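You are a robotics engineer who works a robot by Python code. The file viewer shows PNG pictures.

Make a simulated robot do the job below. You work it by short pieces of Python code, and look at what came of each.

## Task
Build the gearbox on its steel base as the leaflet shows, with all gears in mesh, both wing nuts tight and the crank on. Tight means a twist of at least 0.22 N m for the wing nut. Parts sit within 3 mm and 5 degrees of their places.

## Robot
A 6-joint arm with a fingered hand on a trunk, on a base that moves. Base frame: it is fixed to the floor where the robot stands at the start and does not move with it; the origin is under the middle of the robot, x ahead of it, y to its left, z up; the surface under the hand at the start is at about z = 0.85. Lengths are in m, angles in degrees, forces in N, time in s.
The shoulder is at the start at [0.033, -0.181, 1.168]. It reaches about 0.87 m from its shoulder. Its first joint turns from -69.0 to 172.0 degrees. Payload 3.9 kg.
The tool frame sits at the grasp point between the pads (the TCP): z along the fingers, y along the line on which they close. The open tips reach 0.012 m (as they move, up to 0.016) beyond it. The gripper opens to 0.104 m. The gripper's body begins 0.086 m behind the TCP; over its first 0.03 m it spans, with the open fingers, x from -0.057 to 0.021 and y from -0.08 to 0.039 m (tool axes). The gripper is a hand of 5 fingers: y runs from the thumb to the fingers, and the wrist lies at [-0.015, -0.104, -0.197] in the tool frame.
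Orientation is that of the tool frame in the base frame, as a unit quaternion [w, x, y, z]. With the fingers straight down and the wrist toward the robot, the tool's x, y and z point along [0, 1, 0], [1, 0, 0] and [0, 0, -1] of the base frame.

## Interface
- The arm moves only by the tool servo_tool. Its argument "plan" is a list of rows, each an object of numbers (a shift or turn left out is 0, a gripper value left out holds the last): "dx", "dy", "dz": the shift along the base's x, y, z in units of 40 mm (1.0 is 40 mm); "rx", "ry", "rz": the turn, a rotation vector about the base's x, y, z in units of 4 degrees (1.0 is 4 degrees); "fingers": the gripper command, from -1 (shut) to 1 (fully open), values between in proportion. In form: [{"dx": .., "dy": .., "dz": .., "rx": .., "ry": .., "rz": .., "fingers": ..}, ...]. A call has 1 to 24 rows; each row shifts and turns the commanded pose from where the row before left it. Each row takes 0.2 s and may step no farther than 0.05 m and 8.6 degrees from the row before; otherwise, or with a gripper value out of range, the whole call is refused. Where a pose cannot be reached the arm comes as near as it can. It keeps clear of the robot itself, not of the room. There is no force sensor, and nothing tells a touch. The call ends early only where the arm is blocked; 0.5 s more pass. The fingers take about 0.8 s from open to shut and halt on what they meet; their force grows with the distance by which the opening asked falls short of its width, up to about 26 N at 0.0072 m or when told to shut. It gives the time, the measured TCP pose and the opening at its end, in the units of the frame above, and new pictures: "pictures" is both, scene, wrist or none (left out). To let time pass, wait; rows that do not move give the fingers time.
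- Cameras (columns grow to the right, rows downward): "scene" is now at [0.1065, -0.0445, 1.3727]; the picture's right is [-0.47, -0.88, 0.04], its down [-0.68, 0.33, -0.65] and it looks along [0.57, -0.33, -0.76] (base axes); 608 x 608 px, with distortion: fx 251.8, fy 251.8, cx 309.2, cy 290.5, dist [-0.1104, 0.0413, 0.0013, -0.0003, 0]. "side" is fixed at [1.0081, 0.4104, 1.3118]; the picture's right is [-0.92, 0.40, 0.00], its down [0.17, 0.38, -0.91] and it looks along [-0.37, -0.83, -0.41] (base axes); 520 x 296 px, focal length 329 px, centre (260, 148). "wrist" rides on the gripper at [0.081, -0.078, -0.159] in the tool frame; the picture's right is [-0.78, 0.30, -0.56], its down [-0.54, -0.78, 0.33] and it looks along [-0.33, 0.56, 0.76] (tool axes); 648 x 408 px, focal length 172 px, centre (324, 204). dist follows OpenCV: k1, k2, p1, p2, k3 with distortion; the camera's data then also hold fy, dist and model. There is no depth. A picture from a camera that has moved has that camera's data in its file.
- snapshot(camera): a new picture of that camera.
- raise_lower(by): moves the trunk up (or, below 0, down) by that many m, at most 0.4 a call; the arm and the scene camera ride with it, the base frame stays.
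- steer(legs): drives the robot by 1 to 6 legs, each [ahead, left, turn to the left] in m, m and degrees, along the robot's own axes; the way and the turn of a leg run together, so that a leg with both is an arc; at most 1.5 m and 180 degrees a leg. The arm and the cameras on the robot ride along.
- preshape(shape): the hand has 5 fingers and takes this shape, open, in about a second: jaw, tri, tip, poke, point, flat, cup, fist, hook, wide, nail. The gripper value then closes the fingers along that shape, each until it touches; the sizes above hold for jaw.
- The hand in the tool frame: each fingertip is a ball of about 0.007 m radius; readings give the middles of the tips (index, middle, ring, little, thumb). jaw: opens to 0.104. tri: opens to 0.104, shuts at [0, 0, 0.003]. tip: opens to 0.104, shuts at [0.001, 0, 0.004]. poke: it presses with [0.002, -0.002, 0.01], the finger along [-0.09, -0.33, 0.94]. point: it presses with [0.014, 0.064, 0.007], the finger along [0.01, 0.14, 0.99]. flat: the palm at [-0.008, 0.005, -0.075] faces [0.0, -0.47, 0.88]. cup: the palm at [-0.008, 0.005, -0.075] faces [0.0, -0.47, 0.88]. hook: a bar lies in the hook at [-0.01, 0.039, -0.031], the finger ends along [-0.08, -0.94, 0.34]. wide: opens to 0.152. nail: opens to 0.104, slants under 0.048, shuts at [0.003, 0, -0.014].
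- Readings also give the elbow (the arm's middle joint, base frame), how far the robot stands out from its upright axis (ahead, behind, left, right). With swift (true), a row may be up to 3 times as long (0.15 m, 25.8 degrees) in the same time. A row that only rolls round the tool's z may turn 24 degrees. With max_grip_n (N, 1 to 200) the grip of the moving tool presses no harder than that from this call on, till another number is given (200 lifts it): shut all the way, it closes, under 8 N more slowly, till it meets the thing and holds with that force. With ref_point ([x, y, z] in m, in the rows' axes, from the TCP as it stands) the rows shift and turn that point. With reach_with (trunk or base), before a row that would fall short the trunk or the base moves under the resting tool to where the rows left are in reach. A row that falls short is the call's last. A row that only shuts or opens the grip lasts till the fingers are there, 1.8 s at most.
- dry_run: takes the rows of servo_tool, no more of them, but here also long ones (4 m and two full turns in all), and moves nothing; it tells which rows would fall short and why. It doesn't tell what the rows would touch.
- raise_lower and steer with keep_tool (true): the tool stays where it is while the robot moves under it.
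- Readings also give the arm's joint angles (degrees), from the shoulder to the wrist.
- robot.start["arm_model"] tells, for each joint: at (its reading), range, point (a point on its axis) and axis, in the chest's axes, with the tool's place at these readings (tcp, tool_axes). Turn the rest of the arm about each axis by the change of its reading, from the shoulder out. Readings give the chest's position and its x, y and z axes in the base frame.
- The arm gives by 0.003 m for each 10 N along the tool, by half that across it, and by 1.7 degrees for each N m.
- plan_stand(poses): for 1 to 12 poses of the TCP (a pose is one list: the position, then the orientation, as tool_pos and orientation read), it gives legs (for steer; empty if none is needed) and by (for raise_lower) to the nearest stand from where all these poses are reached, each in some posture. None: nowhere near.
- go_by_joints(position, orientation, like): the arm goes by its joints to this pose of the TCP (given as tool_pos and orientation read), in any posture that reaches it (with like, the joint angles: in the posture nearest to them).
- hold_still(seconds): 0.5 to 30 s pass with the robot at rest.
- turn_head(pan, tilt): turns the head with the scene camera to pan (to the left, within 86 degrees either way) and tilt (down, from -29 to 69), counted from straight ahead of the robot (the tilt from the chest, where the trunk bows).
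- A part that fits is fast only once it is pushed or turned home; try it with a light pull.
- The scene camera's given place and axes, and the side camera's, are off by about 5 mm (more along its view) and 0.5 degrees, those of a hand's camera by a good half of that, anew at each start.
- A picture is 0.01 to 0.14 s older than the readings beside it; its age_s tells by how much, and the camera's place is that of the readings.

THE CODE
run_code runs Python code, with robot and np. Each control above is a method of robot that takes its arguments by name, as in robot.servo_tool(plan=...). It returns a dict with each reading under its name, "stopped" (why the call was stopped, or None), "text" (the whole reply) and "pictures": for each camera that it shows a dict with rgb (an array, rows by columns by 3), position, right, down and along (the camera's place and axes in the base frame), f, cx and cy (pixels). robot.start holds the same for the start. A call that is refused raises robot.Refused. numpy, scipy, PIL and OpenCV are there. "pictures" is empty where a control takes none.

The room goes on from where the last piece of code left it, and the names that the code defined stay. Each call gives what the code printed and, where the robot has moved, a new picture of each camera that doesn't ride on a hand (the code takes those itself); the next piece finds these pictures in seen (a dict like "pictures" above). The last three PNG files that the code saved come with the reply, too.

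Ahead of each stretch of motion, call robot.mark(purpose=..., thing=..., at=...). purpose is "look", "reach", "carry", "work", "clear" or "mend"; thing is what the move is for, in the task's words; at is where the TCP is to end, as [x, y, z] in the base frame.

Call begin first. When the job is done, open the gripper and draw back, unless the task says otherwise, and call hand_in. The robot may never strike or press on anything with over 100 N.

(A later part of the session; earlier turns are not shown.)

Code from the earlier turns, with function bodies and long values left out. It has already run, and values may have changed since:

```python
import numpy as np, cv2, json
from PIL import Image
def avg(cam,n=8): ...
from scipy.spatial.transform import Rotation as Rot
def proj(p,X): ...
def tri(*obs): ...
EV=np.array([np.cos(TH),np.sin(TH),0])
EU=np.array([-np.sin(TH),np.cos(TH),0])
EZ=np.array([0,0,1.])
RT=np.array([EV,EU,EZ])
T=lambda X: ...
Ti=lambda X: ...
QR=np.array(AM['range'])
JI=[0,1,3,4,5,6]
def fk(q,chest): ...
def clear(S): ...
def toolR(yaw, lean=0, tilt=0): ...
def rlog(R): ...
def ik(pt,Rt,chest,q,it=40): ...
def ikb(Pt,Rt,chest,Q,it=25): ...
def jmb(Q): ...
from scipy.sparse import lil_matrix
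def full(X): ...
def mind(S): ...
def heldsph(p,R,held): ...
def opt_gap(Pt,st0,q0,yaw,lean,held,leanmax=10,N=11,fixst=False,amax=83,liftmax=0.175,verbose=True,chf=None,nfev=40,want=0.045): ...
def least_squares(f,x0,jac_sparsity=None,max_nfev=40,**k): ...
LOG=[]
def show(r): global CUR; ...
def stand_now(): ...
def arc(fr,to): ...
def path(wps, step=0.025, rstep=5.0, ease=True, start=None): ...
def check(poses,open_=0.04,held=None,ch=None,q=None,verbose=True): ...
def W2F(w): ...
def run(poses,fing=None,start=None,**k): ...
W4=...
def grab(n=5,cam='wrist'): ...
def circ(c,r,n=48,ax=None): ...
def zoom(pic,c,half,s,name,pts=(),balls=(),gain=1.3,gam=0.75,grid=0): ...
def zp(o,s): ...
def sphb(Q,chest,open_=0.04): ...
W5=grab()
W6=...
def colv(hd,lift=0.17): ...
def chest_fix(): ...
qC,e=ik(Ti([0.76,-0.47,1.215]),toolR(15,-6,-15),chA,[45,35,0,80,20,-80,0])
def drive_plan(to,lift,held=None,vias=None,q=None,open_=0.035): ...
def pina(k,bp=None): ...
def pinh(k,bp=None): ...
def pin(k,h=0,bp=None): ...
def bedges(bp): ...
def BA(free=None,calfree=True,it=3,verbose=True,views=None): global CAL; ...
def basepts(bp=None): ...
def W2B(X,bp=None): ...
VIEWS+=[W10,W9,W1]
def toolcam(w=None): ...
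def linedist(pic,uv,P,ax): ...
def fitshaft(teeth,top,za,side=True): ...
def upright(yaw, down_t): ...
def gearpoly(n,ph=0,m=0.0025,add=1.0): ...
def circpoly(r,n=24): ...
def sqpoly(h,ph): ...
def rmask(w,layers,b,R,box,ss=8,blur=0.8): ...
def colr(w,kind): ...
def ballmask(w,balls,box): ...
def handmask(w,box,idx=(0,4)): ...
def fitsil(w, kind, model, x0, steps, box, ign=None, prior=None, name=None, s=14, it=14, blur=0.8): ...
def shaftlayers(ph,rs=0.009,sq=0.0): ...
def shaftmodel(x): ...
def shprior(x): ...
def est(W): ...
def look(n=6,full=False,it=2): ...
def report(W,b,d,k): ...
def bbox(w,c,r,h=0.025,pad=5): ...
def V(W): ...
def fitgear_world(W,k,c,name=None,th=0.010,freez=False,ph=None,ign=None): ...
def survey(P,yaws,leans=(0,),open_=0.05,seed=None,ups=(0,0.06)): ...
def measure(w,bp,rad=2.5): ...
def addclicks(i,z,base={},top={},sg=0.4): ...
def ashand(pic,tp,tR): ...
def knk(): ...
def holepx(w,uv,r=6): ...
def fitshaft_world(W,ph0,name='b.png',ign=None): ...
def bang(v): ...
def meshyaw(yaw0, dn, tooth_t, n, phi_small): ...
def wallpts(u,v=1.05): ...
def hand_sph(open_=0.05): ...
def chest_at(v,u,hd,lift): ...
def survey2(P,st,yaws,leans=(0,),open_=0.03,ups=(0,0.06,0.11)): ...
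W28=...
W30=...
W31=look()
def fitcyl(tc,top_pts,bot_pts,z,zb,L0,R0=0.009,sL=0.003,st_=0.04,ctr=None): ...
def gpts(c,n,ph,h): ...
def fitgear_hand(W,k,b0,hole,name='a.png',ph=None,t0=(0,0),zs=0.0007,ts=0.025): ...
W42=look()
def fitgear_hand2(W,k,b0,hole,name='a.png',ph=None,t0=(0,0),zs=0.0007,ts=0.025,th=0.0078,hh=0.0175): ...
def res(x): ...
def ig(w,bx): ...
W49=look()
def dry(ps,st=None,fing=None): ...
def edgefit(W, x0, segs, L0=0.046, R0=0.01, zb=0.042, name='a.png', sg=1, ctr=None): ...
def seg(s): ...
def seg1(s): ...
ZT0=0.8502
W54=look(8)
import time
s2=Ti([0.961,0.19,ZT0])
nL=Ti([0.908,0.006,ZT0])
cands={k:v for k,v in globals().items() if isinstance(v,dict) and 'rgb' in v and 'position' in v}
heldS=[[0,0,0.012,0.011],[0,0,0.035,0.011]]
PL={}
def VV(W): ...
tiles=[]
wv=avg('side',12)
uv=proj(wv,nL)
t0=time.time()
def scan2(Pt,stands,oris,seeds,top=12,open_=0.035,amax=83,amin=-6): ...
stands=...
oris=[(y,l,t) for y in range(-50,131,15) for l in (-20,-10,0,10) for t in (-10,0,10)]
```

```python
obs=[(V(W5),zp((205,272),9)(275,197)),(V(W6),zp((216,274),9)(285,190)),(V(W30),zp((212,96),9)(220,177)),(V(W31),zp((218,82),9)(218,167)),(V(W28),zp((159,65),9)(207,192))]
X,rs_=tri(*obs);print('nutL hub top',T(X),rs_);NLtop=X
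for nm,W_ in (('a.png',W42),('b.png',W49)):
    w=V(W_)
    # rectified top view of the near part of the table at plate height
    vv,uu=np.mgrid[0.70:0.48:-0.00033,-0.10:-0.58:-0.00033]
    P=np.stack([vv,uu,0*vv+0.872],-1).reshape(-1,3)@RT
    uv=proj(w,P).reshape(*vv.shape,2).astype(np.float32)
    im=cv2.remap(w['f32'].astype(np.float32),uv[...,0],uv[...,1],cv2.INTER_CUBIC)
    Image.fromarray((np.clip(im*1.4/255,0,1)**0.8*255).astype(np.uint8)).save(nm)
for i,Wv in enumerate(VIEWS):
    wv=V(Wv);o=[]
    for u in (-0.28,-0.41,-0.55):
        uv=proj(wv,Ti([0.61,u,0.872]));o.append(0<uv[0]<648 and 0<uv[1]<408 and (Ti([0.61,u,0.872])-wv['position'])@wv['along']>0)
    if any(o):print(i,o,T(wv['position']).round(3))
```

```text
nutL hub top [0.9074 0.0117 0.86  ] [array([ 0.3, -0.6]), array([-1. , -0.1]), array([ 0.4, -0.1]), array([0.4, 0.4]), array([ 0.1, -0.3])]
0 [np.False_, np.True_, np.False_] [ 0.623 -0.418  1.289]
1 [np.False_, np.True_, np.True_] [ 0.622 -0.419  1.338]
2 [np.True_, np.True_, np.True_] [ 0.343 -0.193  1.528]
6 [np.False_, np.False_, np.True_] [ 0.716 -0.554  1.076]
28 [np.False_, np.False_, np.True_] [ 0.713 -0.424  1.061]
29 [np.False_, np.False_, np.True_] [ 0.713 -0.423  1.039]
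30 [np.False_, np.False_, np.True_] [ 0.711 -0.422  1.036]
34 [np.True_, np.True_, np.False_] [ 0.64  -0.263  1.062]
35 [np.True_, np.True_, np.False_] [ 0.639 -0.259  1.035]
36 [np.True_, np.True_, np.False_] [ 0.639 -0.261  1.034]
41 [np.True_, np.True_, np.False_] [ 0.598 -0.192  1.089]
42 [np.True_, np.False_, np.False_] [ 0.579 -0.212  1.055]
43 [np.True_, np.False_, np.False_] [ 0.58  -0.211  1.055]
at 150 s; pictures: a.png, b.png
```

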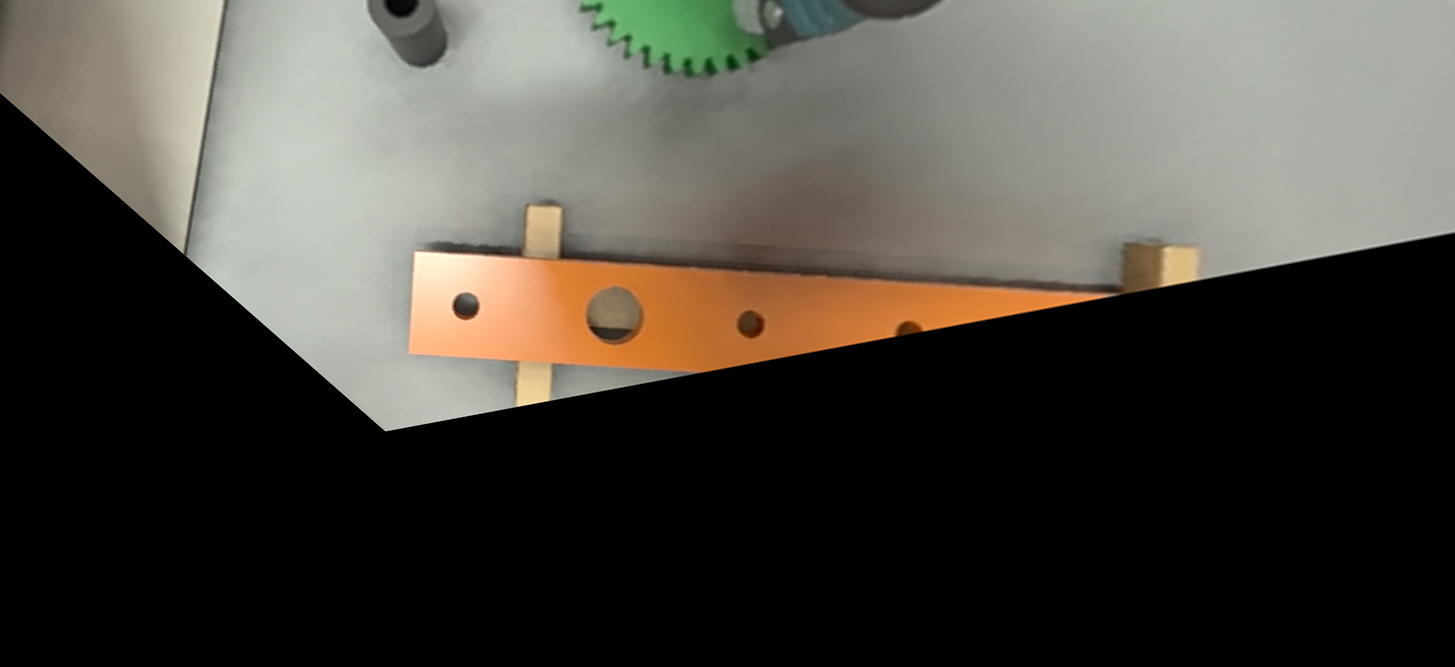

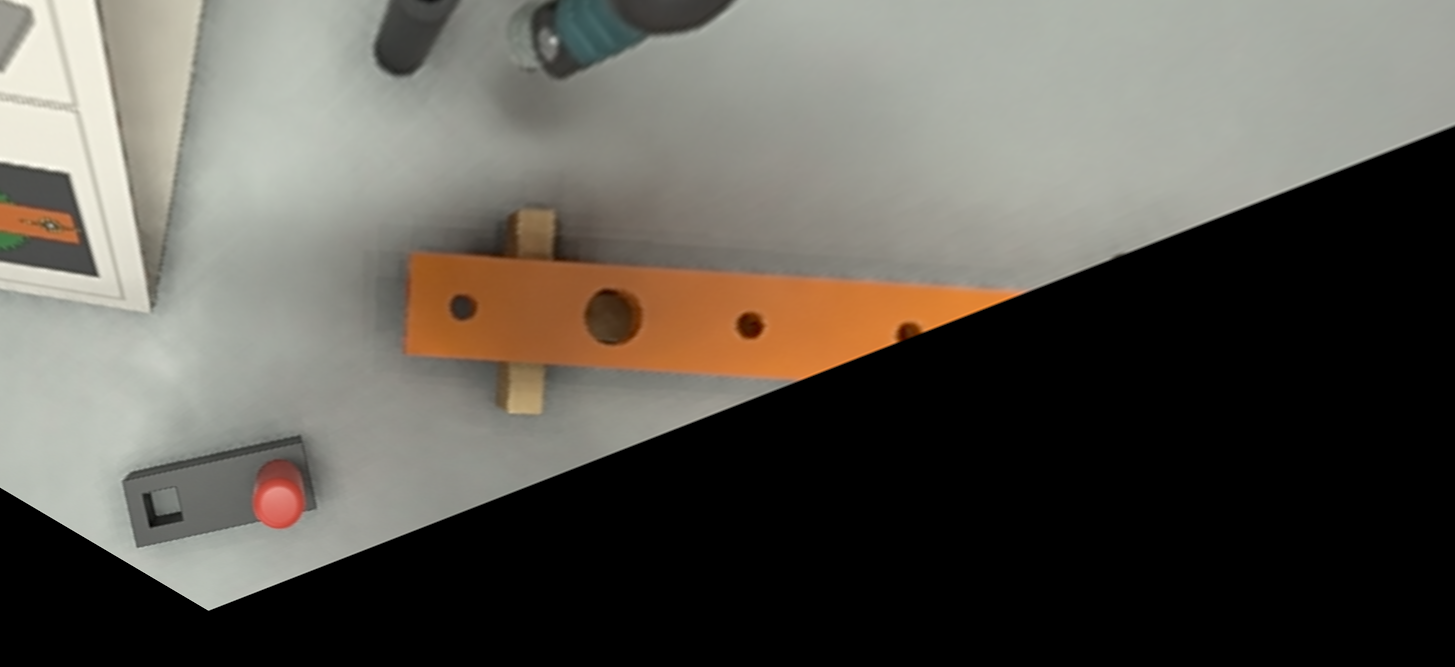

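```python
def opt_gap2(Pt,st0,q0,ori,held,leanmax=20,N=11,fixst=False,amax=82,liftmax=0.175,chf=None,nfev=40,want=0.045,open_=0.035,yawfix=None,tiltmax=12,ulim=(-0.44,0.7),ztop=1.22,wl=0.3):
    chf=chf or chest_at;sg=np.sign(q0[5])
    def stand(x): return (0.373-0.015-colv(x[1]*57.3),x[0],x[1]*57.3,x[2]) if not fixst else st0
    ch=chf(*st0);zs=np.r_[0,0.03,np.linspace(0.06,ztop-Pt[2],N-2)]
    Qs=[];q=np.array(q0,float)
    for z in zs:
        q,e=ik(Pt+EZ*z+EU*max(0,z-0.05)*0.3,toolR(*ori),ch,q);q[1]=min(q[1],amax);Qs.append(q[JI].copy())
    x0=np.r_[st0[1],st0[2]/57.3,st0[3],np.array(ori)/57.3,np.array(Qs).ravel()/57.3]
    def res(x):
        X=x[6:].reshape(N,6);Q=full(X*57.3);S,p,R=sphb(Q,chf(*stand(x)),open_)
        S=np.concatenate([S,heldsph(p,R,held)],1)
        d=mind(S);Rg=toolR(*x[3:6]*57.3)
        c=np.sqrt((np.maximum(want-d,0)**4).sum(1)+1e-16)*600
        ex=np.zeros((N,6))
        for k in (0,1):ex[k]=np.r_[p[k]-Pt-EZ*zs[k],0.2*rlog(Rg@R[k].T)]*300
        ex[2:,0]=(p[2:,2]-Pt[2]-zs[2:])*30
        ex[2:,1]=np.maximum(R[2:,2,2]+0.85,0)*3
        ex[-1,2]=max(0,p[-1]@EV-0.86)*10;ex[-1,3]=max(0,p[-1]@EU-0.33)*5
        lim=np.c_[np.maximum(Q[:,1]-amax,0),np.maximum(20-sg*Q[:,5],0),np.maximum(24-Q[:,3],0),np.maximum(QR[JI,0]+8-Q[:,JI],0),np.maximum(Q[:,JI]-QR[JI,1]+8,0)]*0.15
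        sm=np.zeros((N,6));sm[1:-1]=(X[2:]-2*X[1:-1]+X[:-2])*1.5
        ve=np.zeros((N,6));ve[1:]=(X[1:]-X[:-1])*0.3
        return np.r_[np.c_[c,ex,lim,sm,ve].ravel(),max(0,abs(x[4])*57.3-leanmax),x[4]*wl,max(0,abs(x[5])*57.3-tiltmax),x[5]*wl,max(0,x[2]-liftmax)*100,(max(0,ulim[0]-x[0])+max(0,x[0]-ulim[1]))*100,0 if yawfix is None else (x[3]*57.3-yawfix)]
    m=34;sp=lil_matrix((N*m+7,len(x0)));sp[:,:6]=1
    for k in range(N): sp[k*m:(k+1)*m,6+6*max(k-1,0):6+6*min(k+2,N)]=1
    r=least_squares(res,x0,jac_sparsity=sp,max_nfev=nfev,x_scale=1.0,tr_solver='lsmr',tr_options=dict(maxiter=400))
    x=r.x;Q=full(x[6:].reshape(N,6)*57.3);S,p,R=sphb(Q,chf(*stand(x)),open_);S=np.concatenate([S,heldsph(p,R,held)],1);D=mind(S);d=D.min(1)
    print('cost %.2f'%r.cost,'stand',np.round(stand(x),3),'ori',np.round(x[3:6]*57.3),'clr',np.round(d*1000),'sph',D.argmin(1)[:4],np.round(Q[0]),np.round(Q[-1]),T(p[-1]).round(2))
    return dict(st=stand(x),ori=x[3:6]*57.3,Q=Q,p=p,R=R,d=d,cost=r.cost)
PL={}
for k,(st0,q0,ori,lm) in enumerate([((0.187,-0.08,92,0.175),[-17,72,0,46,129,-35,-93],(104,-22,0),22),((0.19,0,90,0.175),[-33,79,0,49,142,-37,-103],(110,-20,8),20),((0.172,0.15,75,0.175),[-30,79,0,52,140,-35,-103],(100,-16,8),16),((0.187,-0.08,92,0.175),[-17,72,0,46,129,-35,-93],(104,-26,0),27)]):
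    PL[k]=opt_gap2(s2+EZ*0.044,st0,q0,ori,heldS,leanmax=lm,nfev=40)
```

```text
cost 0.86 stand [ 0.181 -0.08  96.211  0.176] ori [118. -22.  12.] clr [24. 23. 35. 28. 27. 31. 46. 75. 91. 97. 98.] sph [33 33 19 25] [-18.  73.   0.  41. 122. -42. -97.] [ 26.  82.   0.  55. 107. -60. -46.] [0.87 0.42 1.22]
cost 0.99 stand [  0.176  -0.089 101.051   0.176] ori [113. -20.  12.] clr [21. 20. 28. 28. 42. 48. 36. 42. 52. 54. 50.] sph [33 33 25 25] [-23.  74.   0.  34. 130. -42. -96.] [  49.   82.    0.   25.  112. -107.  -66.] [0.8  0.32 1.22]
cost 1.67 stand [ 0.171  0.196 72.944  0.176] ori [107. -16.  12.] clr [15. 14. 26. 26. 32. 43. 47. 70. 78. 78. 75.] sph [33 33 25 25] [-13.  72.   0.  46. 114. -51. -97.] [ 27.  83.   0.  69. 111. -84. -45.] [0.87 0.4  1.22]
cost 0.58 stand [ 0.181 -0.097 96.613  0.176] ori [122. -27.  10.] clr [ 24.  27.  36.  36.  30.  35.  41.  62.  74.  92. 118.] sph [13 45 19 25] [ -17.   73.    0.   39.  129.  -40. -108.] [ 27.  82.   0.  61.  92. -66. -37.] [0.87 0.39 1.22]
at 150 s; pictures: none, as the robot has not moved
```

```python
def dcyl(P,c,r,h0,h1):
    d=np.linalg.norm(P[...,:2]-c[:2],axis=-1)-r;z=P[...,2]-c[2];dz=np.maximum(h0-z,z-h1)
    return np.hypot(np.maximum(d,0),np.maximum(dz,0))+np.minimum(np.maximum(d,dz),0)
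def gbclear(S,skip=()):
    P=S[...,:3];o={'shaft':dcyl(P,pin(2),0.009,0,0.090),'p3':dcyl(P,pin(3),0.004,0,0.055),'p4':dcyl(P,pin(4),0.004,0,0.055),'p5':dcyl(P,pin(5),0.004,0,0.055),'s1':dcyl(P,pin(1),0.004,0,0.068),'s6':dcyl(P,pin(6),0.004,0,0.068),'green':dcyl(P,pin(5),0.0475,0,0.037),'red':dcyl(P,pin(4),0.04,0,0.025)}
    return {k:(v-S[...,3]).min(-1) for k,v in o.items() if k not in skip}
def evalpose(P,R,st,open_=0.03,seed=None,skip=(),ch=None):
    ch=ch or chest_at(*st);yw=np.degrees(np.arctan2(*(RT@R[:,1])[[1,0]]))
    q,e=ik(np.array(P),R,ch,[30,30,0,70,5,-70,30-(yw-st[2]+30)*0.8] if seed is None else seed);S=sphb(q[None],ch,open_)[0];c={**clear(S),**gbclear(S,skip)};k=min(c,key=lambda k:c[k][0])
    return q,e,k,c[k][0]
def fmt(q,e,k,c): return '%s%s %s %.0f'%(q[JI].round().astype(int).tolist(),' E%.3f'%e if e>0.001 else '',k,c*1000)
Rp=toolR(112,-21,10);dn=Rp.T@-EZ;bb=dn*0.044
for st in ((0.15,-0.30,27,0.122),(0.147,-0.30,40,0.122),(0.15,-0.24,35,0.175),(0.158,-0.30,60,0.175)):
    print(st)
    for yw in (-60,-40,-20,0,20,40,60,80):
        R1=upright(yw,dn);print(' ',yw,' | '.join(fmt(*evalpose(pin(1,h)-R1@bb,R1,st,0.034,skip=('s1',))) for h in (0.0,0.08)))
```

```text
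(0.15, -0.3, 27, 0.122)
  -60 [59, 0, 31, -28, -100, 78] E0.070 leaf -16 | [64, 0, 32, -29, -106, 74] E0.056 leaf 17
  -40 [58, -1, 31, -32, -91, 61] E0.049 leaf -22 | [64, -1, 31, -32, -98, 57] E0.035 leaf 7
  -20 [57, -1, 31, -32, -81, 44] E0.023 leaf -23 | [78, -1, 2, -35, -75, 49] E0.079 leaf 12
  0 [61, 0, 21, -32, -67, 29] leaf -16 | [61, -1, 37, -30, -80, 21] leaf 1
  20 [51, 1, 42, -22, -67, 4] leaf -5 | [54, 1, 53, -21, -79, -1] leaf 4
  40 [46, 3, 54, -9, -67, -21] leaf 14 | [50, 4, 62, -8, -79, -23] leaf 24
  60 [44, 7, 59, 7, -69, -44] shaft 14 | [48, 7, 67, 7, -81, -43] shaft 33
  80 [45, 11, 58, 22, -73, -66] shaft 5 | [49, 11, 67, 22, -85, -62] shaft 31
(0.147, -0.3, 40, 0.122)
  -60 [57, 13, 31, -20, -102, 76] E0.043 leaf -14 | [64, 14, 31, -23, -109, 73] E0.028 leaf 21
  -40 [69, 12, 4, -28, -81, 67] E0.031 leaf -21 | [74, 13, 8, -29, -89, 63] leaf 26
  -20 [56, 13, 29, -27, -82, 46] leaf -14 | [57, 13, 42, -26, -94, 39] leaf 5
  0 [45, 14, 49, -21, -80, 26] leaf -13 | [49, 15, 58, -20, -91, 20] leaf -2
  20 [38, 16, 62, -11, -77, 6] leaf -4 | [43, 17, 70, -10, -88, 2] leaf 4
  40 [34, 20, 70, 2, -74, -13] leaf 17 | [38, 22, 78, 4, -86, -15] leaf 24
  60 [31, 24, 75, 18, -73, -33] shaft 14 | [35, 27, 82, 20, -85, -32] shaft 33
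  80 [31, 29, 75, 34, -74, -55] shaft 5 | [35, 32, 82, 36, -85, -50] shaft 31
(0.15, -0.24, 35, 0.175)
  -60 [52, 12, 31, -21, -95, 75] E0.055 leaf -22 | [58, 13, 31, -23, -102, 71] E0.035 leaf 26
  -40 [64, 11, 2, -28, -73, 66] E0.043 leaf -25 | [77, 12, 2, -32, -77, 65] E0.166 duct 43
  -20 [61, 12, 6, -31, -64, 51] E0.023 leaf -21 | [54, 13, 37, -26, -85, 39] leaf 6
  0 [44, 13, 40, -21, -69, 25] leaf -17 | [45, 14, 54, -19, -82, 19] leaf -0
  20 [37, 15, 54, -11, -66, 4] leaf -5 | [39, 17, 66, -8, -79, 0] leaf 4
  40 [32, 18, 62, 4, -64, -18] leaf 15 | [34, 21, 73, 6, -77, -19] leaf 24
  60 [30, 23, 66, 20, -64, -41] shaft 14 | [32, 26, 77, 22, -77, -38] shaft 33
  80 [31, 27, 64, 36, -67, -65] shaft 5 | [33, 30, 76, 37, -78, -59] shaft 31
(0.158, -0.3, 60, 0.175)
  -60 [59, 33, 3, -12, -84, 84] E0.009 leaf -8 | [46, 37, 39, -4, -110, 80] duct 14
  -40 [36, 34, 41, -5, -94, 69] leaf -3 | [35, 38, 56, -2, -108, 66] leaf 15
  -20 [25, 36, 58, -2, -91, 55] leaf -4 | [25, 41, 70, 3, -103, 53] leaf 3
  0 [15, 39, 70, 4, -84, 43] leaf -6 | [15, 46, 82, 11, -96, 43] leaf 4
  20 [5, 44, 79, 12, -75, 31] leaf 8 | [4, 54, 91, 21, -85, 34] leaf 4
  40 [-4, 50, 86, 22, -63, 18] shaft 21 | [-12, 67, 97, 35, -66, 29] leaf 24
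  60 [-12, 58, 88, 36, -50, 2] shaft 14 | [-33, 87, 100, 48, -39, 26] E0.071 shaft 43
  80 [-17, 65, 88, 56, -39, -23] shaft 5 | [-36, 95, 99, 70, -24, -5] E0.077 shaft 71
at 150 s; pictures: none, as the robot has not moved
```

```python
Ppl=Ti([0.591,-0.387,0.873]);Pmid=(pin(1,0.054)+pin(6,0.054))/2;nR=Ti([0.952,-0.635,0.865])
for st in ((0.15,-0.30,27,0.122),(0.15,-0.30,27,0.175),(0.148,-0.30,35,0.15),(0.147,-0.30,40,0.122),(0.147,-0.30,40,0.175),(0.148,-0.26,35,0.15),(0.148,-0.34,40,0.15),(0.15,-0.24,30,0.175)):
    print(st,'\n  pick',fmt(*evalpose(Ppl,toolR(-3.5),st,0.06)),'| up',fmt(*evalpose(Ppl+EZ*0.06,toolR(-3.5),st,0.04)),'| place',fmt(*evalpose(Pmid,toolR(-1),st,0.05,skip=('p3','p4'))),'|',fmt(*evalpose(Pmid+EZ*0.05,toolR(-1),st,0.04)))
    R1=upright(50,dn);print('  stud1',' | '.join(fmt(*evalpose(pin(1,h)-R1@bb,R1,st,0.034,skip=('s1',))) for h in (0.0,0.08)))
    print('  nutR',' | '.join(str(y)+' '+fmt(*evalpose(nR,toolR(y),st,0.03)) for y in (-40,-20,0,20)))
```

```text
(0.15, -0.3, 27, 0.122) 
  pick [-12, -2, 125, -20, -80, 27] red 191 | up [-6, -3, 133, -20, -92, 22] red 206 | place [32, 21, 73, 4, -71, 22] red 17 | [35, 22, 78, 6, -79, 22] p4 43
  stud1 [45, 5, 57, -1, -68, -32] shaft 17 | [49, 5, 65, 0, -80, -33] shaft 35
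  nutR -40 [62, 29, 4, -12, -41, 48] E0.057 s6 24 | -20 [46, 33, 32, 10, -49, 21] E0.034 s6 27 | 0 [59, 35, 13, 28, -41, -15] E0.056 s6 38 | 20 [49, 38, 31, 45, -56, -37] E0.073 s6 24
(0.15, -0.3, 27, 0.175) 
  pick [-14, -2, 116, -20, -70, 31] red 191 | up [-11, -2, 125, -20, -81, 27] red 206 | place [32, 19, 64, 3, -62, 22] red 17 | [33, 20, 71, 4, -70, 22] p4 43
  stud1 [45, 5, 44, -1, -56, -32] shaft 17 | [46, 5, 58, -1, -71, -33] shaft 35
  nutR -40 [57, 27, 2, -11, -35, 49] E0.080 s6 2 | -20 [42, 30, 31, 10, -43, 23] E0.062 s6 9 | 0 [53, 33, 13, 29, -35, -14] E0.076 s6 21 | 20 [61, 35, 2, 47, -42, -52] E0.089 s6 13
(0.148, -0.3, 35, 0.15) 
  pick [-21, 9, 124, -17, -76, 44] wallR 155 | up [-18, 12, 134, -14, -88, 42] wallR 153 | place [21, 32, 77, 11, -68, 31] red 17 | [23, 34, 83, 14, -75, 32] p4 43
  stud1 [37, 14, 62, 5, -67, -28] shaft 17 | [40, 16, 72, 6, -79, -28] shaft 35
  nutR -40 [56, 36, 2, -6, -37, 48] E0.056 s6 21 | -20 [38, 40, 31, 17, -45, 25] E0.038 s6 27 | 0 [38, 43, 31, 38, -44, -7] E0.052 s6 30 | 20 [33, 47, 38, 58, -52, -32] E0.079 s6 10
(0.147, -0.3, 40, 0.122) 
  pick [-27, 20, 132, -13, -81, 56] wallR 100 | up [-25, 28, 141, -7, -93, 60] wallR 79 | place [13, 43, 86, 20, -70, 41] red 17 | [14, 48, 92, 24, -76, 42] p4 43
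  stud1 [32, 22, 73, 10, -73, -23] shaft 17 | [37, 24, 81, 12, -85, -23] shaft 35
  nutR -40 [42, 44, 22, 5, -49, 50] E0.009 s6 41 | -20 [45, 47, 16, 20, -39, 21] duct 47 | 0 [26, 52, 41, 47, -47, 1] E0.009 s6 36 | 20 [58, 51, 2, 58, -50, -55] E0.061 s6 21
(0.147, -0.3, 40, 0.175) 
  pick [-27, 15, 122, -16, -71, 56] wallR 117 | up [-26, 20, 132, -12, -83, 56] wallR 100 | place [13, 38, 77, 15, -63, 38] red 17 | [13, 42, 84, 19, -70, 40] p4 43
  stud1 [31, 20, 64, 8, -64, -24] shaft 17 | [34, 22, 75, 10, -77, -24] shaft 35
  nutR -40 [32, 41, 31, 8, -49, 53] E0.054 s6 9 | -20 [30, 44, 31, 22, -41, 28] E0.046 s6 21 | 0 [27, 47, 35, 45, -41, -2] E0.059 s6 17 | 20 [20, 51, 43, 69, -46, -29] E0.089 s6 2
(0.148, -0.26, 35, 0.15) 
  pick [-28, 22, 126, -10, -73, 55] wallR 119 | up [-28, 31, 137, -4, -84, 59] wallR 87 | place [17, 37, 78, 17, -65, 32] red 17 | [19, 41, 84, 20, -72, 33] p4 43
  stud1 [33, 19, 67, 10, -68, -29] shaft 17 | [36, 21, 76, 11, -80, -28] shaft 35
  nutR -40 [37, 40, 31, 8, -50, 46] E0.060 s6 5 | -20 [36, 43, 31, 23, -44, 20] E0.055 s6 14 | 0 [35, 46, 32, 44, -45, -11] E0.072 s6 11 | 20 [29, 49, 40, 64, -52, -35] E0.100 s6 -5
(0.148, -0.34, 40, 0.15) 
  pick [-20, 6, 124, -21, -77, 46] wallR 141 | up [-16, 7, 133, -19, -90, 43] wallR 148 | place [18, 34, 80, 11, -69, 38] red 17 | [19, 37, 86, 14, -76, 38] p4 43
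  stud1 [36, 16, 63, 4, -67, -23] shaft 17 | [39, 18, 73, 5, -80, -24] shaft 35
  nutR -40 [55, 38, 2, -8, -37, 55] E0.028 duct 45 | -20 [45, 42, 15, 14, -36, 27] E0.008 duct 49 | 0 [51, 45, 8, 38, -35, -15] E0.016 duct 56 | 20 [31, 49, 36, 61, -50, -30] E0.057 s6 33
(0.15, -0.24, 30, 0.175) 
  pick [-25, 18, 120, -10, -68, 47] wallR 161 | up [-24, 24, 131, -6, -79, 48] wallR 136 | place [24, 30, 69, 13, -61, 24] red 17 | [25, 33, 76, 16, -69, 25] p4 43
  stud1 [37, 14, 58, 8, -62, -34] shaft 17 | [39, 16, 70, 9, -75, -33] shaft 35
  nutR -40 [38, 35, 31, 5, -47, 44] E0.083 s6 -16 | -20 [48, 37, 13, 18, -33, 13] E0.079 s6 3 | 0 [38, 40, 31, 39, -43, -12] E0.091 s6 -3 | 20 [38, 43, 31, 57, -51, -42] E0.117 green -10
at 150 s; pictures: none, as the robot has not moved
```

```python
print(QR)
def yawrange(P,st,tilt=0,open_=0.03,skip=(),y0=0,cmin=0.008,lean=0,ch=None):
    ch=ch or chest_at(*st);out=[]
    q0=evalpose(P,toolR(y0,lean,tilt),st,ch=ch)[0]
    for sg in (-1,1):
        q=q0.copy();why='';y=y0
        for k in range(0,45):
            yy=y0+sg*5*k;q2,e,kk,c=evalpose(P,toolR(yy,lean,tilt),st,open_,q,skip,ch)
            if e>0.001:why='reach';break
            if c<cmin:why=kk;break
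            if q2[1]<-6:why='body';break
            if q2[1]>83:why='alpha';break
            if q2[3]<15:why='elbow';break
            if abs(q2[5])<15:why='j6';break
            q=q2;y=yy
        out.append((y,why))
    return out
print('tilt sign: wrist',[np.round(RT@toolR(0,0,t)@[-0.015,-0.104,-0.197],3) for t in (-28,28)])
for st in ((0.15,-0.30,27,0.122),(0.147,-0.32,40,0.10),(0.147,-0.36,40,0.10),(0.148,-0.36,30,0.08),(0.147,-0.32,40,0.04)):
    print(st)
    for t in (0,14,28):
        print('  tilt',t,'stud6',yawrange(pin(6,0.072),st,t,skip=('s6',)),'stud1',yawrange(pin(1,0.072),st,t,skip=('s1',),y0=30))
```

```text
[[ -66.  170.]
 [ -23.  147.]
 [   0.    0.]
 [   2.  144.]
 [-164.  164.]
 [-115.  115.]
 [-172.  172.]]
tilt sign: wrist [array([-0.184, -0.015,  0.125]), array([ 0.001, -0.015,  0.223])]
(0.15, -0.3, 27, 0.122)
  tilt 0 stud6 [(-90, 'elbow'), (65, 'reach')] stud1 [(-10, 'leaf'), (60, 'shaft')]
  tilt 14 stud6 [(-100, 'elbow'), (60, 'reach')] stud1 [(-20, 'shaft'), (60, 'reach')]
  tilt 28 stud6 [(0, 'reach'), (0, 'reach')] stud1 [(30, 'reach'), (30, 'reach')]
(0.147, -0.32, 40, 0.1)
  tilt 0 stud6 [(0, 'reach'), (0, 'reach')] stud1 [(-10, 'leaf'), (60, 'shaft')]
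  tilt 14 stud6 [(-145, 'reach'), (100, 'reach')] stud1 [(-20, 'shaft'), (70, 'shaft')]
  tilt 28 stud6 [(-155, 'reach'), (185, 'reach')] stud1 [(-15, 'shaft'), (75, 'elbow')]
(0.147, -0.36, 40, 0.1)
  tilt 0 stud6 [(0, 'wallR'), (0, 'wallR')] stud1 [(-10, 'leaf'), (60, 'shaft')]
  tilt 14 stud6 [(-150, 'reach'), (110, 'reach')] stud1 [(-20, 'shaft'), (70, 'shaft')]
  tilt 28 stud6 [(-150, 'reach'), (190, 'reach')] stud1 [(30, 'reach'), (30, 'reach')]
(0.148, -0.36, 30, 0.08)
  tilt 0 stud6 [(-100, 'duct'), (85, 'reach')] stud1 [(-10, 'leaf'), (60, 'shaft')]
  tilt 14 stud6 [(-125, 'reach'), (95, 'reach')] stud1 [(-20, 'shaft'), (65, 'elbow')]
  tilt 28 stud6 [(-160, 'reach'), (180, 'reach')] stud1 [(30, 'reach'), (30, 'reach')]
(0.147, -0.32, 40, 0.04)
  tilt 0 stud6 [(0, 'reach'), (0, 'reach')] stud1 [(-10, 'leaf'), (60, 'shaft')]
  tilt 14 stud6 [(0, 'alpha'), (0, 'alpha')] stud1 [(-20, 'shaft'), (70, 'shaft')]
  tilt 28 stud6 [(-110, 'reach'), (130, 'reach')] stud1 [(-15, 'shaft'), (160, 'reach')]
at 150 s; pictures: none, as the robot has not moved
```

```python
def drivepts(pts,n=10):
    out=[]
    for a,b in zip(pts[:-1],pts[1:]):
        leg=arc(a,b);pos=np.array(a[:2],float);h=np.radians(a[2])
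        for i in range(n):
            out.append((pos[0],pos[1],np.degrees(h)));dh=np.radians(leg[2])/n;aa=h+dh/2
            pos=pos+np.array([[np.cos(aa),-np.sin(aa)],[np.sin(aa),np.cos(aa)]])@np.array(leg[:2])/n;h+=dh
    return out+[tuple(pts[-1][:3])]
def opt_carry(qa,qb,pts,lift,held=None,want=0.06,q0=None,open_=0.035,wb=1.0):
    D=drivepts(pts,5);chs=[chest_at(*d,lift) for d in D]
    def ev(x):
        o=[]
        for ch in chs:
            S,p,R=sphb(full(x[None]*57.3),ch,open_)
            if held is not None:S=np.concatenate([S,heldsph(p,R,held)],1)
            o.append(np.minimum(mind(S)[0],S[0,:,2]-S[0,:,3]-0.96+want))
        return np.array(o),R[0]
    def res(x):
        d,R=ev(x)
        return np.r_[np.sqrt((np.maximum(want-d,0)**4).sum(1)+1e-16)*1500,(x-np.array(qa)[JI]/57.3)*0.5,(x-np.array(qb)[JI]/57.3)*0.5*wb,max(0,R[2,2]+0.85)*5]
    r=least_squares(res,(np.array(qa)*0.5+np.array(qb)*0.5 if q0 is None else np.array(q0))[JI]/57.3,max_nfev=30)
    q=full(r.x[None]*57.3)[0];print('carry',q.round(),'clr',(ev(r.x)[0].min(1)*1000).round(),'TCP start',T(fk(q,chs[0])[0]).round(3),'end',T(fk(q,chs[-1])[0]).round(3));return q
G2=opt_gap2(s2+EZ*0.044,(0.187,-0.08,92,0.175),[-17,72,0,46,129,-35,-93],(112,-21,10),heldS,leanmax=21,tiltmax=10,nfev=60,yawfix=112)
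S2=G2['st']
for vias in ([],[(0.14,-0.21,52)],[(0.135,-0.2,55)]):
    D=drivepts([stand_now()]+vias+[S2[:3]],15);print(vias,'column clr %.3f'%min(0.373-d[0]-colv(d[2]) for d in D))
vias=[(0.137,-0.205,55)]
qa=np.array(CUR['joint angles'])
for q0 in (None,qC,[60,30,0,70,30,-100,0]):
    qD=opt_carry(qa,G2['Q'][-1],[stand_now()]+vias+[S2[:3]],0.175,q0=q0)
```

```text
cost 1.12 stand [ 0.182 -0.091 95.906  0.176] ori [112. -21.   9.] clr [ 21.  20.  33.  25.  22.  34.  66.  79.  82. 101. 133.] sph [33 33 25 25] [-14.  72.   0.  40. 117. -41. -90.] [ 31.  81.   0.  66.  82. -85. -55.] [0.87 0.35 1.22]
[] column clr -0.025
[(0.14, -0.21, 52)] column clr 0.014
[(0.135, -0.2, 55)] column clr 0.015
carry [ 39.  56.   0.  77.  47. -79. -11.] clr [ 57.  74.  62.  57.  57.  62.  62.  79.  72. 105. 133.] TCP start [ 0.891 -0.621  1.172] end [0.75  0.482 1.172]
carry [ 38.  55.   0.  78.  45. -78.  -9.] clr [ 57.  72.  60.  56.  56.  60.  62.  78.  70. 103. 132.] TCP start [ 0.892 -0.62   1.17 ] end [0.749 0.485 1.17 ]
carry [ 43.  52.   0.  75.  43. -81.  -9.] clr [ 73.  71.  61.  56.  57.  64.  67.  85.  63. 116. 148.] TCP start [ 0.897 -0.601  1.173] end [0.734 0.496 1.173]
at 150 s; pictures: none, as the robot has not moved
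```

```python
qD=np.array([43,52,0,75,43,-81,-9.])
st=est(W54);p,R=st;ch=chest_fix();pD,RD=fk(qD,ch)[:2]
robot.mark(purpose='clear',thing='black sleeve',at=[float(x) for x in pD])
ps=path([(p+EZ*0.012,R),(p+EZ*0.05,R),(p+EZ*0.11+(pD-p)*[1,1,0]*0.3,Rot.from_rotvec(rlog(RD@R.T)*0.35).as_matrix()@R),(pD,RD)],step=[0.009,0.02,0.035,0.035],start=st)
check(ps,0.034);print(T(pD),RT@RD[:,2])
if dry(ps,st):
    r=robot.servo_tool(plan=[dict(fingers=W2F(0.034))]);show(r)
    r=run(ps,fing=W2F(0.036))
    W55=look();Image.fromarray(W55['rgb']).resize((1296,816),Image.BICUBIC).save('b.png')
```

```text
rows 13 ikerr 0.0000 jm 34 maxdq 6 alpha 33..52 elb min 69 |j6| min 70 {'duct': 0.065, 'wallR': 0.072} end [ 43.  52.   0.  75.  43. -81.  -9.]
[ 0.8954 -0.6063  1.1133] [ 0.0994 -0.0814 -0.9917]
dry: every row is in reach
t 151.9 stop None T [ 0.8712 -0.5598  0.9056] yaw -15.9 z [-0.0256 -0.0338 -0.9991] w 0.0344 q [28.3, 32.9, 0.0, 68.9, 8.3, -69.6, 32.8]
  stand [ 0.15   -0.2996] 27.2 chest [0.0389, -0.3388, 1.2953] trunk [-0.398, 0.059] tips [[0.009, 0.0245, 0.0044], [-0.0087, 0.0244, 0.0035], [-0.025, -0.0076, -0.0557], [-0.0359, -0.0083, -0.0629], [0.0002, -0.0243, 0.0026]]
t 155.0 stop None T [ 0.8953 -0.6045  1.1164] yaw 19.6 z [ 0.0986 -0.0743 -0.9924] w 0.0357 q [43.0, 51.8, 0.0, 75.2, 42.7, -80.9, -8.4]
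  stand [ 0.15   -0.2996] 27.2 chest [0.0377, -0.339, 1.2949] trunk [-0.398, 0.059] tips [[0.0087, 0.0253, 0.0035], [-0.0084, 0.0249, 0.0041], [-0.0246, -0.0086, -0.0547], [-0.0359, -0.0083, -0.0621], [-0.0002, -0.0263, 0.0027]]
  err mm [-0.   1.8  3.1] deg [ 0.45  0.02 -0.36]
at 155 s; pictures: scene, side, b.png
```

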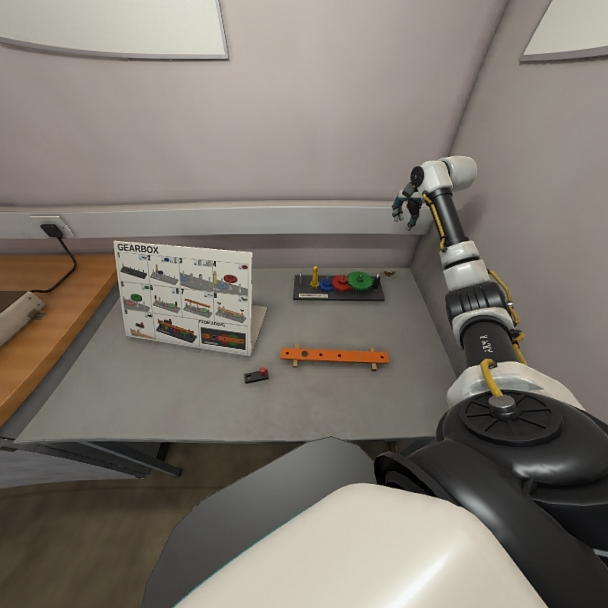

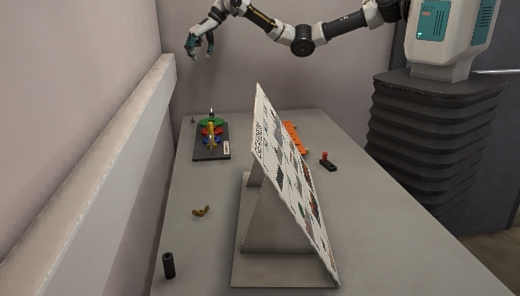

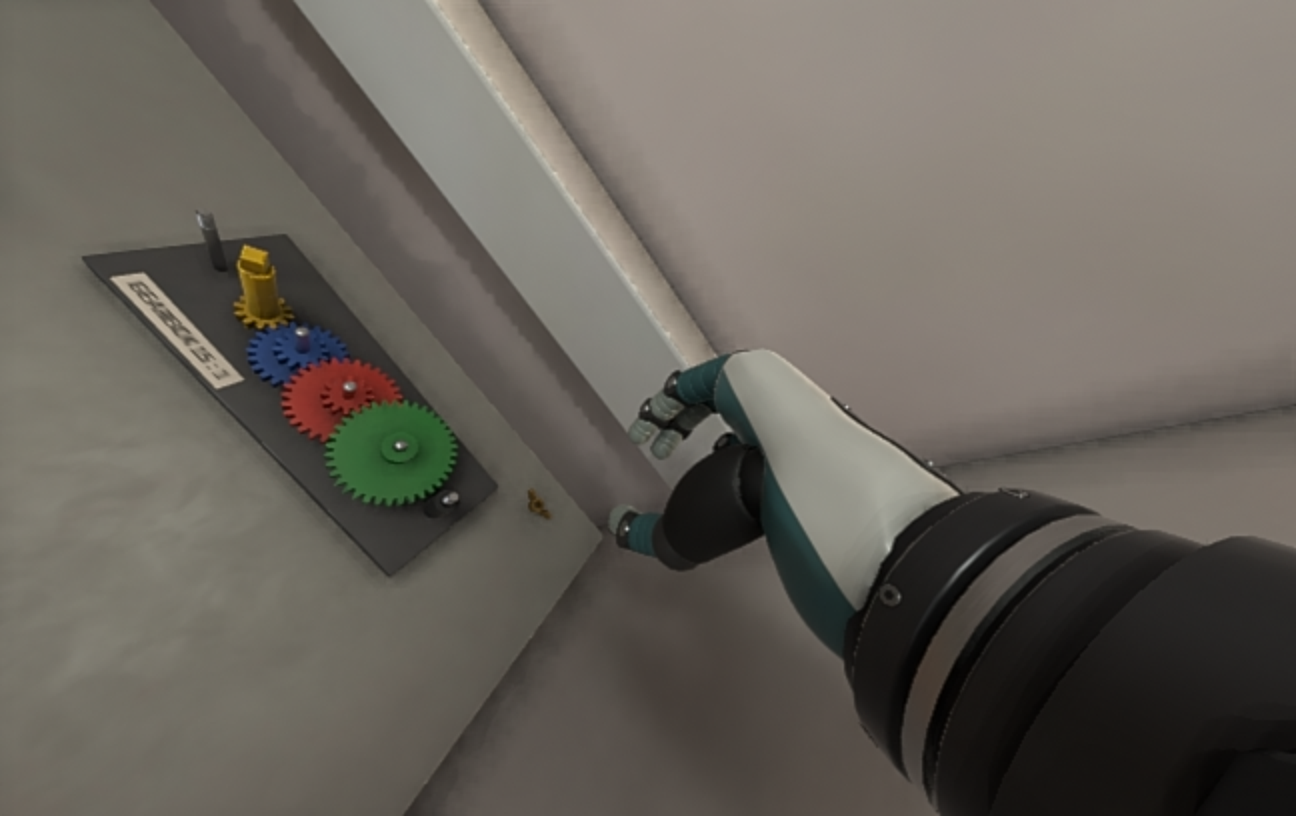

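```python
SC155=avg('scene',12)
robot.mark(purpose='reach',thing='second black sleeve',at=[float(x) for x in s2+EZ*0.044])
r=robot.raise_lower(by=0.053);show(r);LIFT=0.175
legs=drive_plan(S2[:3],LIFT,vias=vias)
```

```text
t 156.3 stop None T [ 0.8962 -0.605   1.1666] yaw 19.5 z [ 0.0958 -0.0751 -0.9926] w 0.0357 q [43.0, 51.2, 0.0, 74.6, 42.0, -81.1, -8.7]
  stand [ 0.15   -0.2996] 27.2 chest [0.0354, -0.3413, 1.3464] trunk [-0.451, 0.006] tips [[0.0087, 0.0253, 0.0035], [-0.0084, 0.0249, 0.0041], [-0.0246, -0.0086, -0.0547], [-0.0359, -0.0083, -0.0621], [-0.0002, -0.0263, 0.0027]]
drive [ 0.053  0.081 27.8  ] arm clr 0.054 column clr 0.014 end TCP [ 0.939 -0.123  1.17 ]
drive [ 0.124 -0.015 40.906] arm clr 0.060 column clr 0.015 end TCP [0.734 0.496 1.17 ]
at 156 s; pictures: scene, side
```

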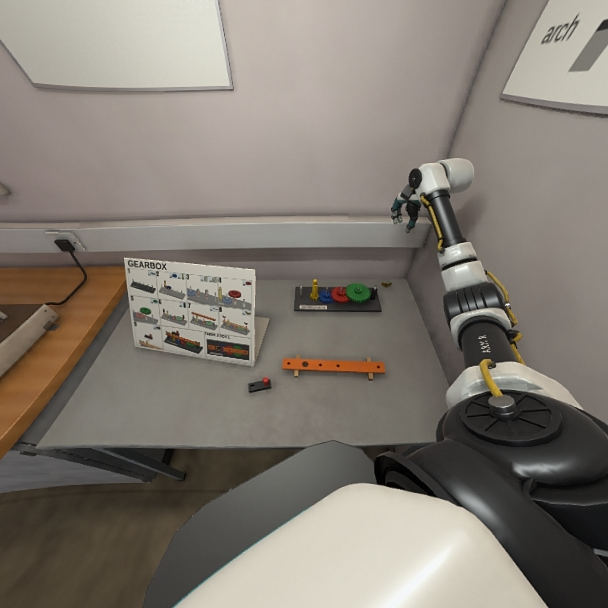

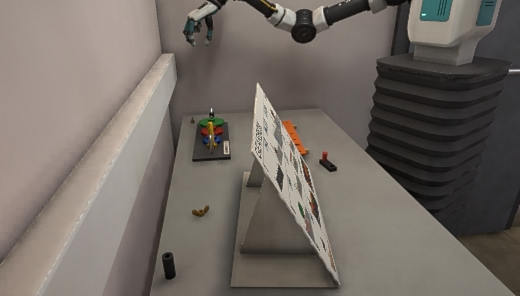

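```python
cands={k:v for k,v in globals().items() if isinstance(v,dict) and 'rgb' in v and 'position' in v and v['rgb'].shape[0]==608}
Pe=Ti([0.734,0.496,1.17]);tl=[]
for k,v in cands.items():
    a=RT@v['along'];print(k,T(v['position']).round(2),'az %.0f'%np.degrees(np.arctan2(a[1],a[0])),proj(v,Pe).round())
best=sorted(cands.items(),key=lambda kv:-(kv[1]['along']@((Pe-kv[1]['position'])/np.linalg.norm(Pe-kv[1]['position']))))[:2]
Image.fromarray(np.hstack([zoom(v,(304,304),(304,304),1.2,None,pts=[[Pe,Pe+EZ*0.2,Ti([0.734,0.496,0.87])]]) for k,v in best])).save('a.png');print([k for k,v in best])
```

```text
S0 [ 0.11 -0.01  1.37] az -15 [-29. 156.]
SA [ 0.11 -0.01  1.37] az -15 [-29. 156.]
S [ 0.23 -0.31  1.51] az -1 [-25. 243.]
S1 [ 0.07 -0.03  1.55] az -12 [ 73. 256.]
S10 [ 0.24 -0.33  1.51] az -11 [-243.  286.]
H2 [ 0.36 -0.27 -0.18] az -175 [-10. 833.]
H1 [ 0.38 -0.2  -0.19] az 133 [158. 451.]
SC155 [ 0.23 -0.31  1.51] az -1 [-25. 243.]
['H1', 'S1']
at 156 s; pictures: a.png
```

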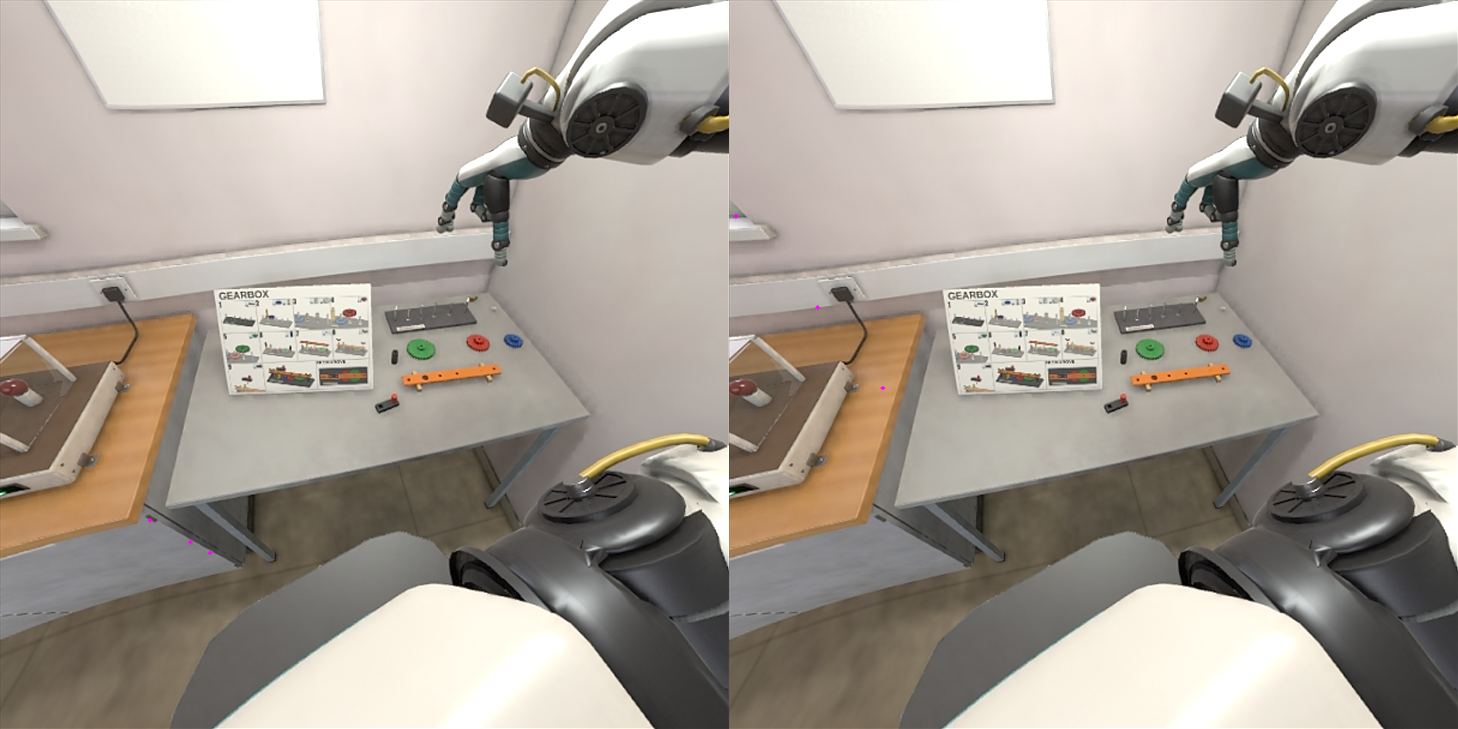

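```python
r=robot.steer(legs=legs);show(r)
W56=grab(6);Image.fromarray(W56['rgb']).resize((1296,816),Image.BICUBIC).save('b.png')
ch=chest_fix()
G2=opt_gap2(s2+EZ*0.044,(0,0,0,0),G2['Q'][0],(112,-21,9),heldS,leanmax=21,tiltmax=10,nfev=50,fixst=True,chf=lambda *a:ch)
print(np.round([T(p) for p in G2['p']],3))
```

```text
t 158.6 stop stopped in leg 1: the robot was blocked; the commanded pose is now the measured one T [ 0.9374 -0.4393  1.1688] yaw 29.7 z [ 0.1081 -0.0622 -0.9922] w 0.0361 q [43.2, 51.1, 0.0, 74.7, 41.9, -81.4, -9.2]
  stand [ 0.1463 -0.2657] 36.7 chest [0.0475, -0.3113, 1.3466] trunk [-0.45, 0.007] tips [[0.0087, 0.0253, 0.0035], [-0.0084, 0.0249, 0.0041], [-0.0246, -0.0086, -0.0547], [-0.0359, -0.0083, -0.0621], [-0.0002, -0.0263, 0.0027]]
time: 158.6
tool_pos: [0.7883, -0.6711, 1.1688]
orientation: [0.062, 0.613, 0.788, -0.008]
width: 0.0361
shape: tri
fingertips: [[0.0087, 0.0253, 0.0035], [-0.0084, 0.0249, 0.0041], [-0.0246, -0.0086, -0.0547], [-0.0359, -0.0083, -0.0621], [-0.0002, -0.0263, 0.0027]]
joint angles: [43.2, 51.1, 0.0, 74.7, 41.9, -81.4, -9.2]
elbow: [0.3958, -0.6425, 1.2197]
trunk travel left (down, up): [-0.45, 0.007]
robot x, y, heading: [0.071, -0.2949, 21.4]
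stands out: [0.589, 0.299, 0.284, 0.664]
chest position: [0.0475, -0.3113, 1.3466]
chest axes: [[0.9312, 0.3646, -0.0014], [-0.3646, 0.9312, 0.0041], [0.0028, -0.0033, 1.0]]
head pan, tilt: [-28.0, 45.0]
stopped in leg 1: the robot was blocked; the commanded pose is now the measured one
cost 2163.36 stand [0 0 0 0] ori [ 60. -27. -26.] clr [-32. -31.   3.  13.  20.  25.  36.  37.  49.  73. 100.] sph [22 22 26 26] [ 61.  -5.   0.  15.  65.  -5. -99.] [ 83.  -9.   0.  22.  17. -49. -69.] [0.86 0.14 1.22]
[[0.856 0.102 0.957]
 [0.863 0.107 0.977]
 [0.87  0.042 1.005]
 [0.874 0.019 1.014]
 [0.886 0.038 1.037]
 [0.892 0.054 1.06 ]
 [0.885 0.078 1.089]
 [0.868 0.109 1.121]
 [0.86  0.127 1.154]
 [0.859 0.135 1.187]
 [0.858 0.142 1.22 ]]
at 159 s; pictures: scene, side, b.png
```

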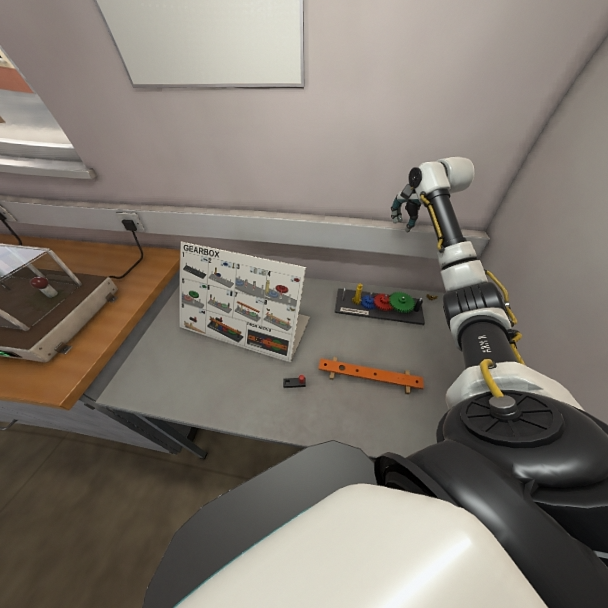

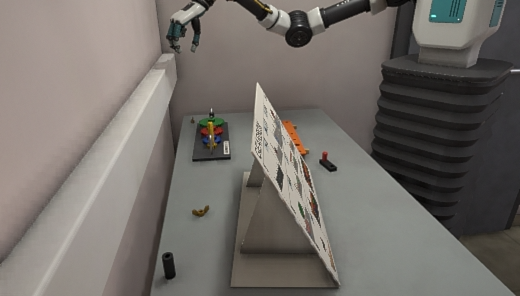

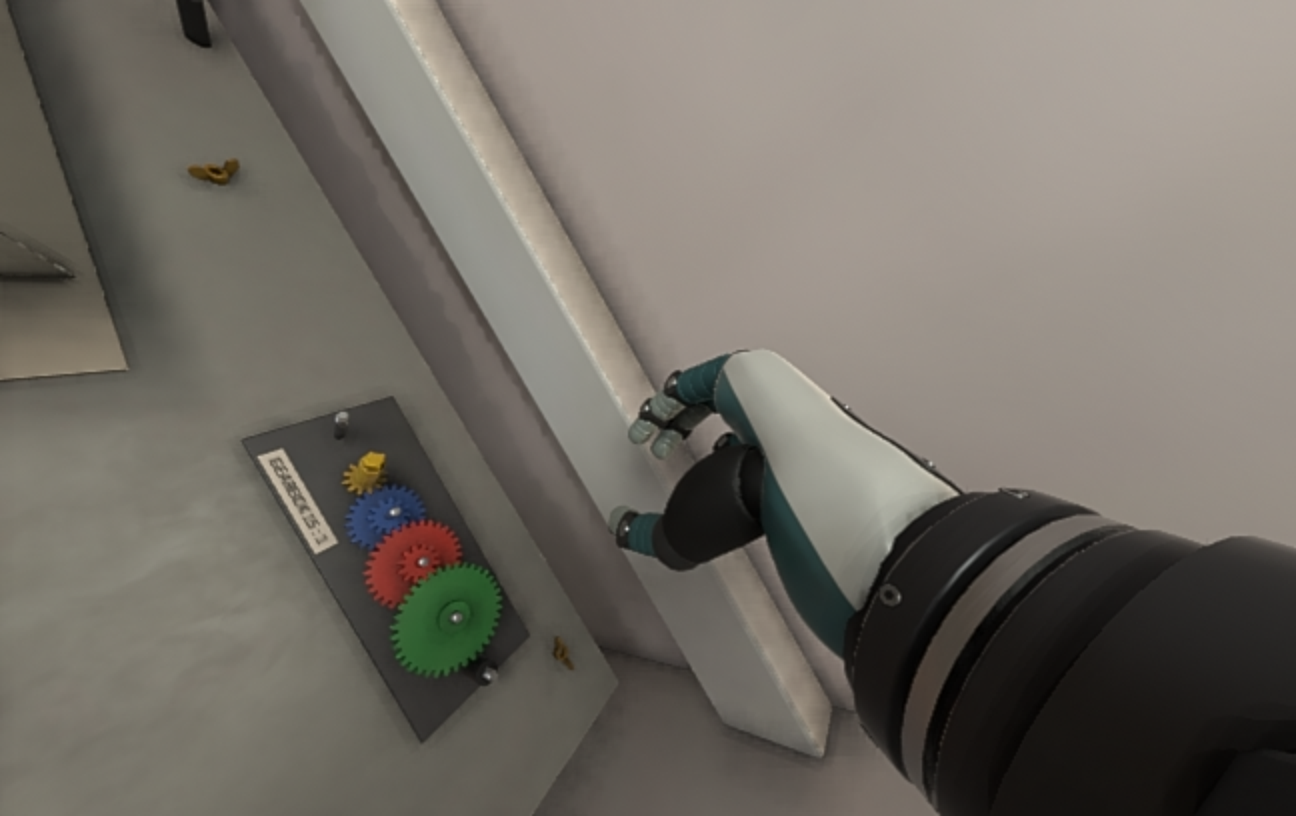

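```python
W56=look();print('dp',(W56['dp']*1000).round(1))
S=avg('side',8);zoom(S,(430,150),(90,100),5,'a.png',gain=2.5)
seen_st=[]
for l in LOG:
    b=l['robot x, y, heading'];t=T([b[0],b[1],0]);s=(round(t[0],3),round(t[1],2),round(b[2]+15.3))
    if not seen_st or s!=seen_st[-1]:seen_st.append(s)
print(seen_st)
colv_old=colv
def colv(hd,lift=0.17):
    h=np.radians(hd);return 0.165*abs(np.cos(h))+0.168*abs(np.sin(h))-0.003
for h in (27,37,40,45,57,70,85,90,96):print(h,round(0.373-colv_old(h),3),round(0.373-colv(h),3))
G2=opt_gap2(s2+EZ*0.044,(0.187,-0.08,91,0.175),[-17,72,0,46,129,-35,-93],(112,-21,10),heldS,leanmax=21,tiltmax=10,nfev=60,yawfix=110)
```

```text
dp [ 0.1 -0.1 -0.6 -0.3 -0.4  0.1]
a.png origin 340 50 scale 5
[(np.float64(0.0), np.float64(-0.0), 15), (np.float64(0.169), np.float64(-0.12), 86), (np.float64(0.156), np.float64(-0.31), 17), (np.float64(0.156), np.float64(-0.31), 18), (np.float64(0.156), np.float64(-0.31), 17), (np.float64(0.156), np.float64(-0.31), 18), (np.float64(0.156), np.float64(-0.31), 17), (np.float64(0.148), np.float64(-0.31), 46), (np.float64(0.15), np.float64(-0.3), 27), (np.float64(0.146), np.float64(-0.27), 37)]
27 0.168 0.153
37 0.165 0.143
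40 0.165 0.142
45 0.167 0.141
57 0.171 0.145
70 0.182 0.162
85 0.198 0.194
90 0.205 0.208
96 0.197 0.192
cost 1.40 stand [ 0.185 -0.083 92.883  0.176] ori [110. -21.   7.] clr [20. 19. 30. 20. 21. 37. 64. 77. 76. 97. 95.] sph [33 33 25 25] [-11.  71.   0.  44. 113. -40. -87.] [ 27.  82.   0.  61. 105. -66. -57.] [0.87 0.38 1.22]
at 159 s; pictures: a.png
```

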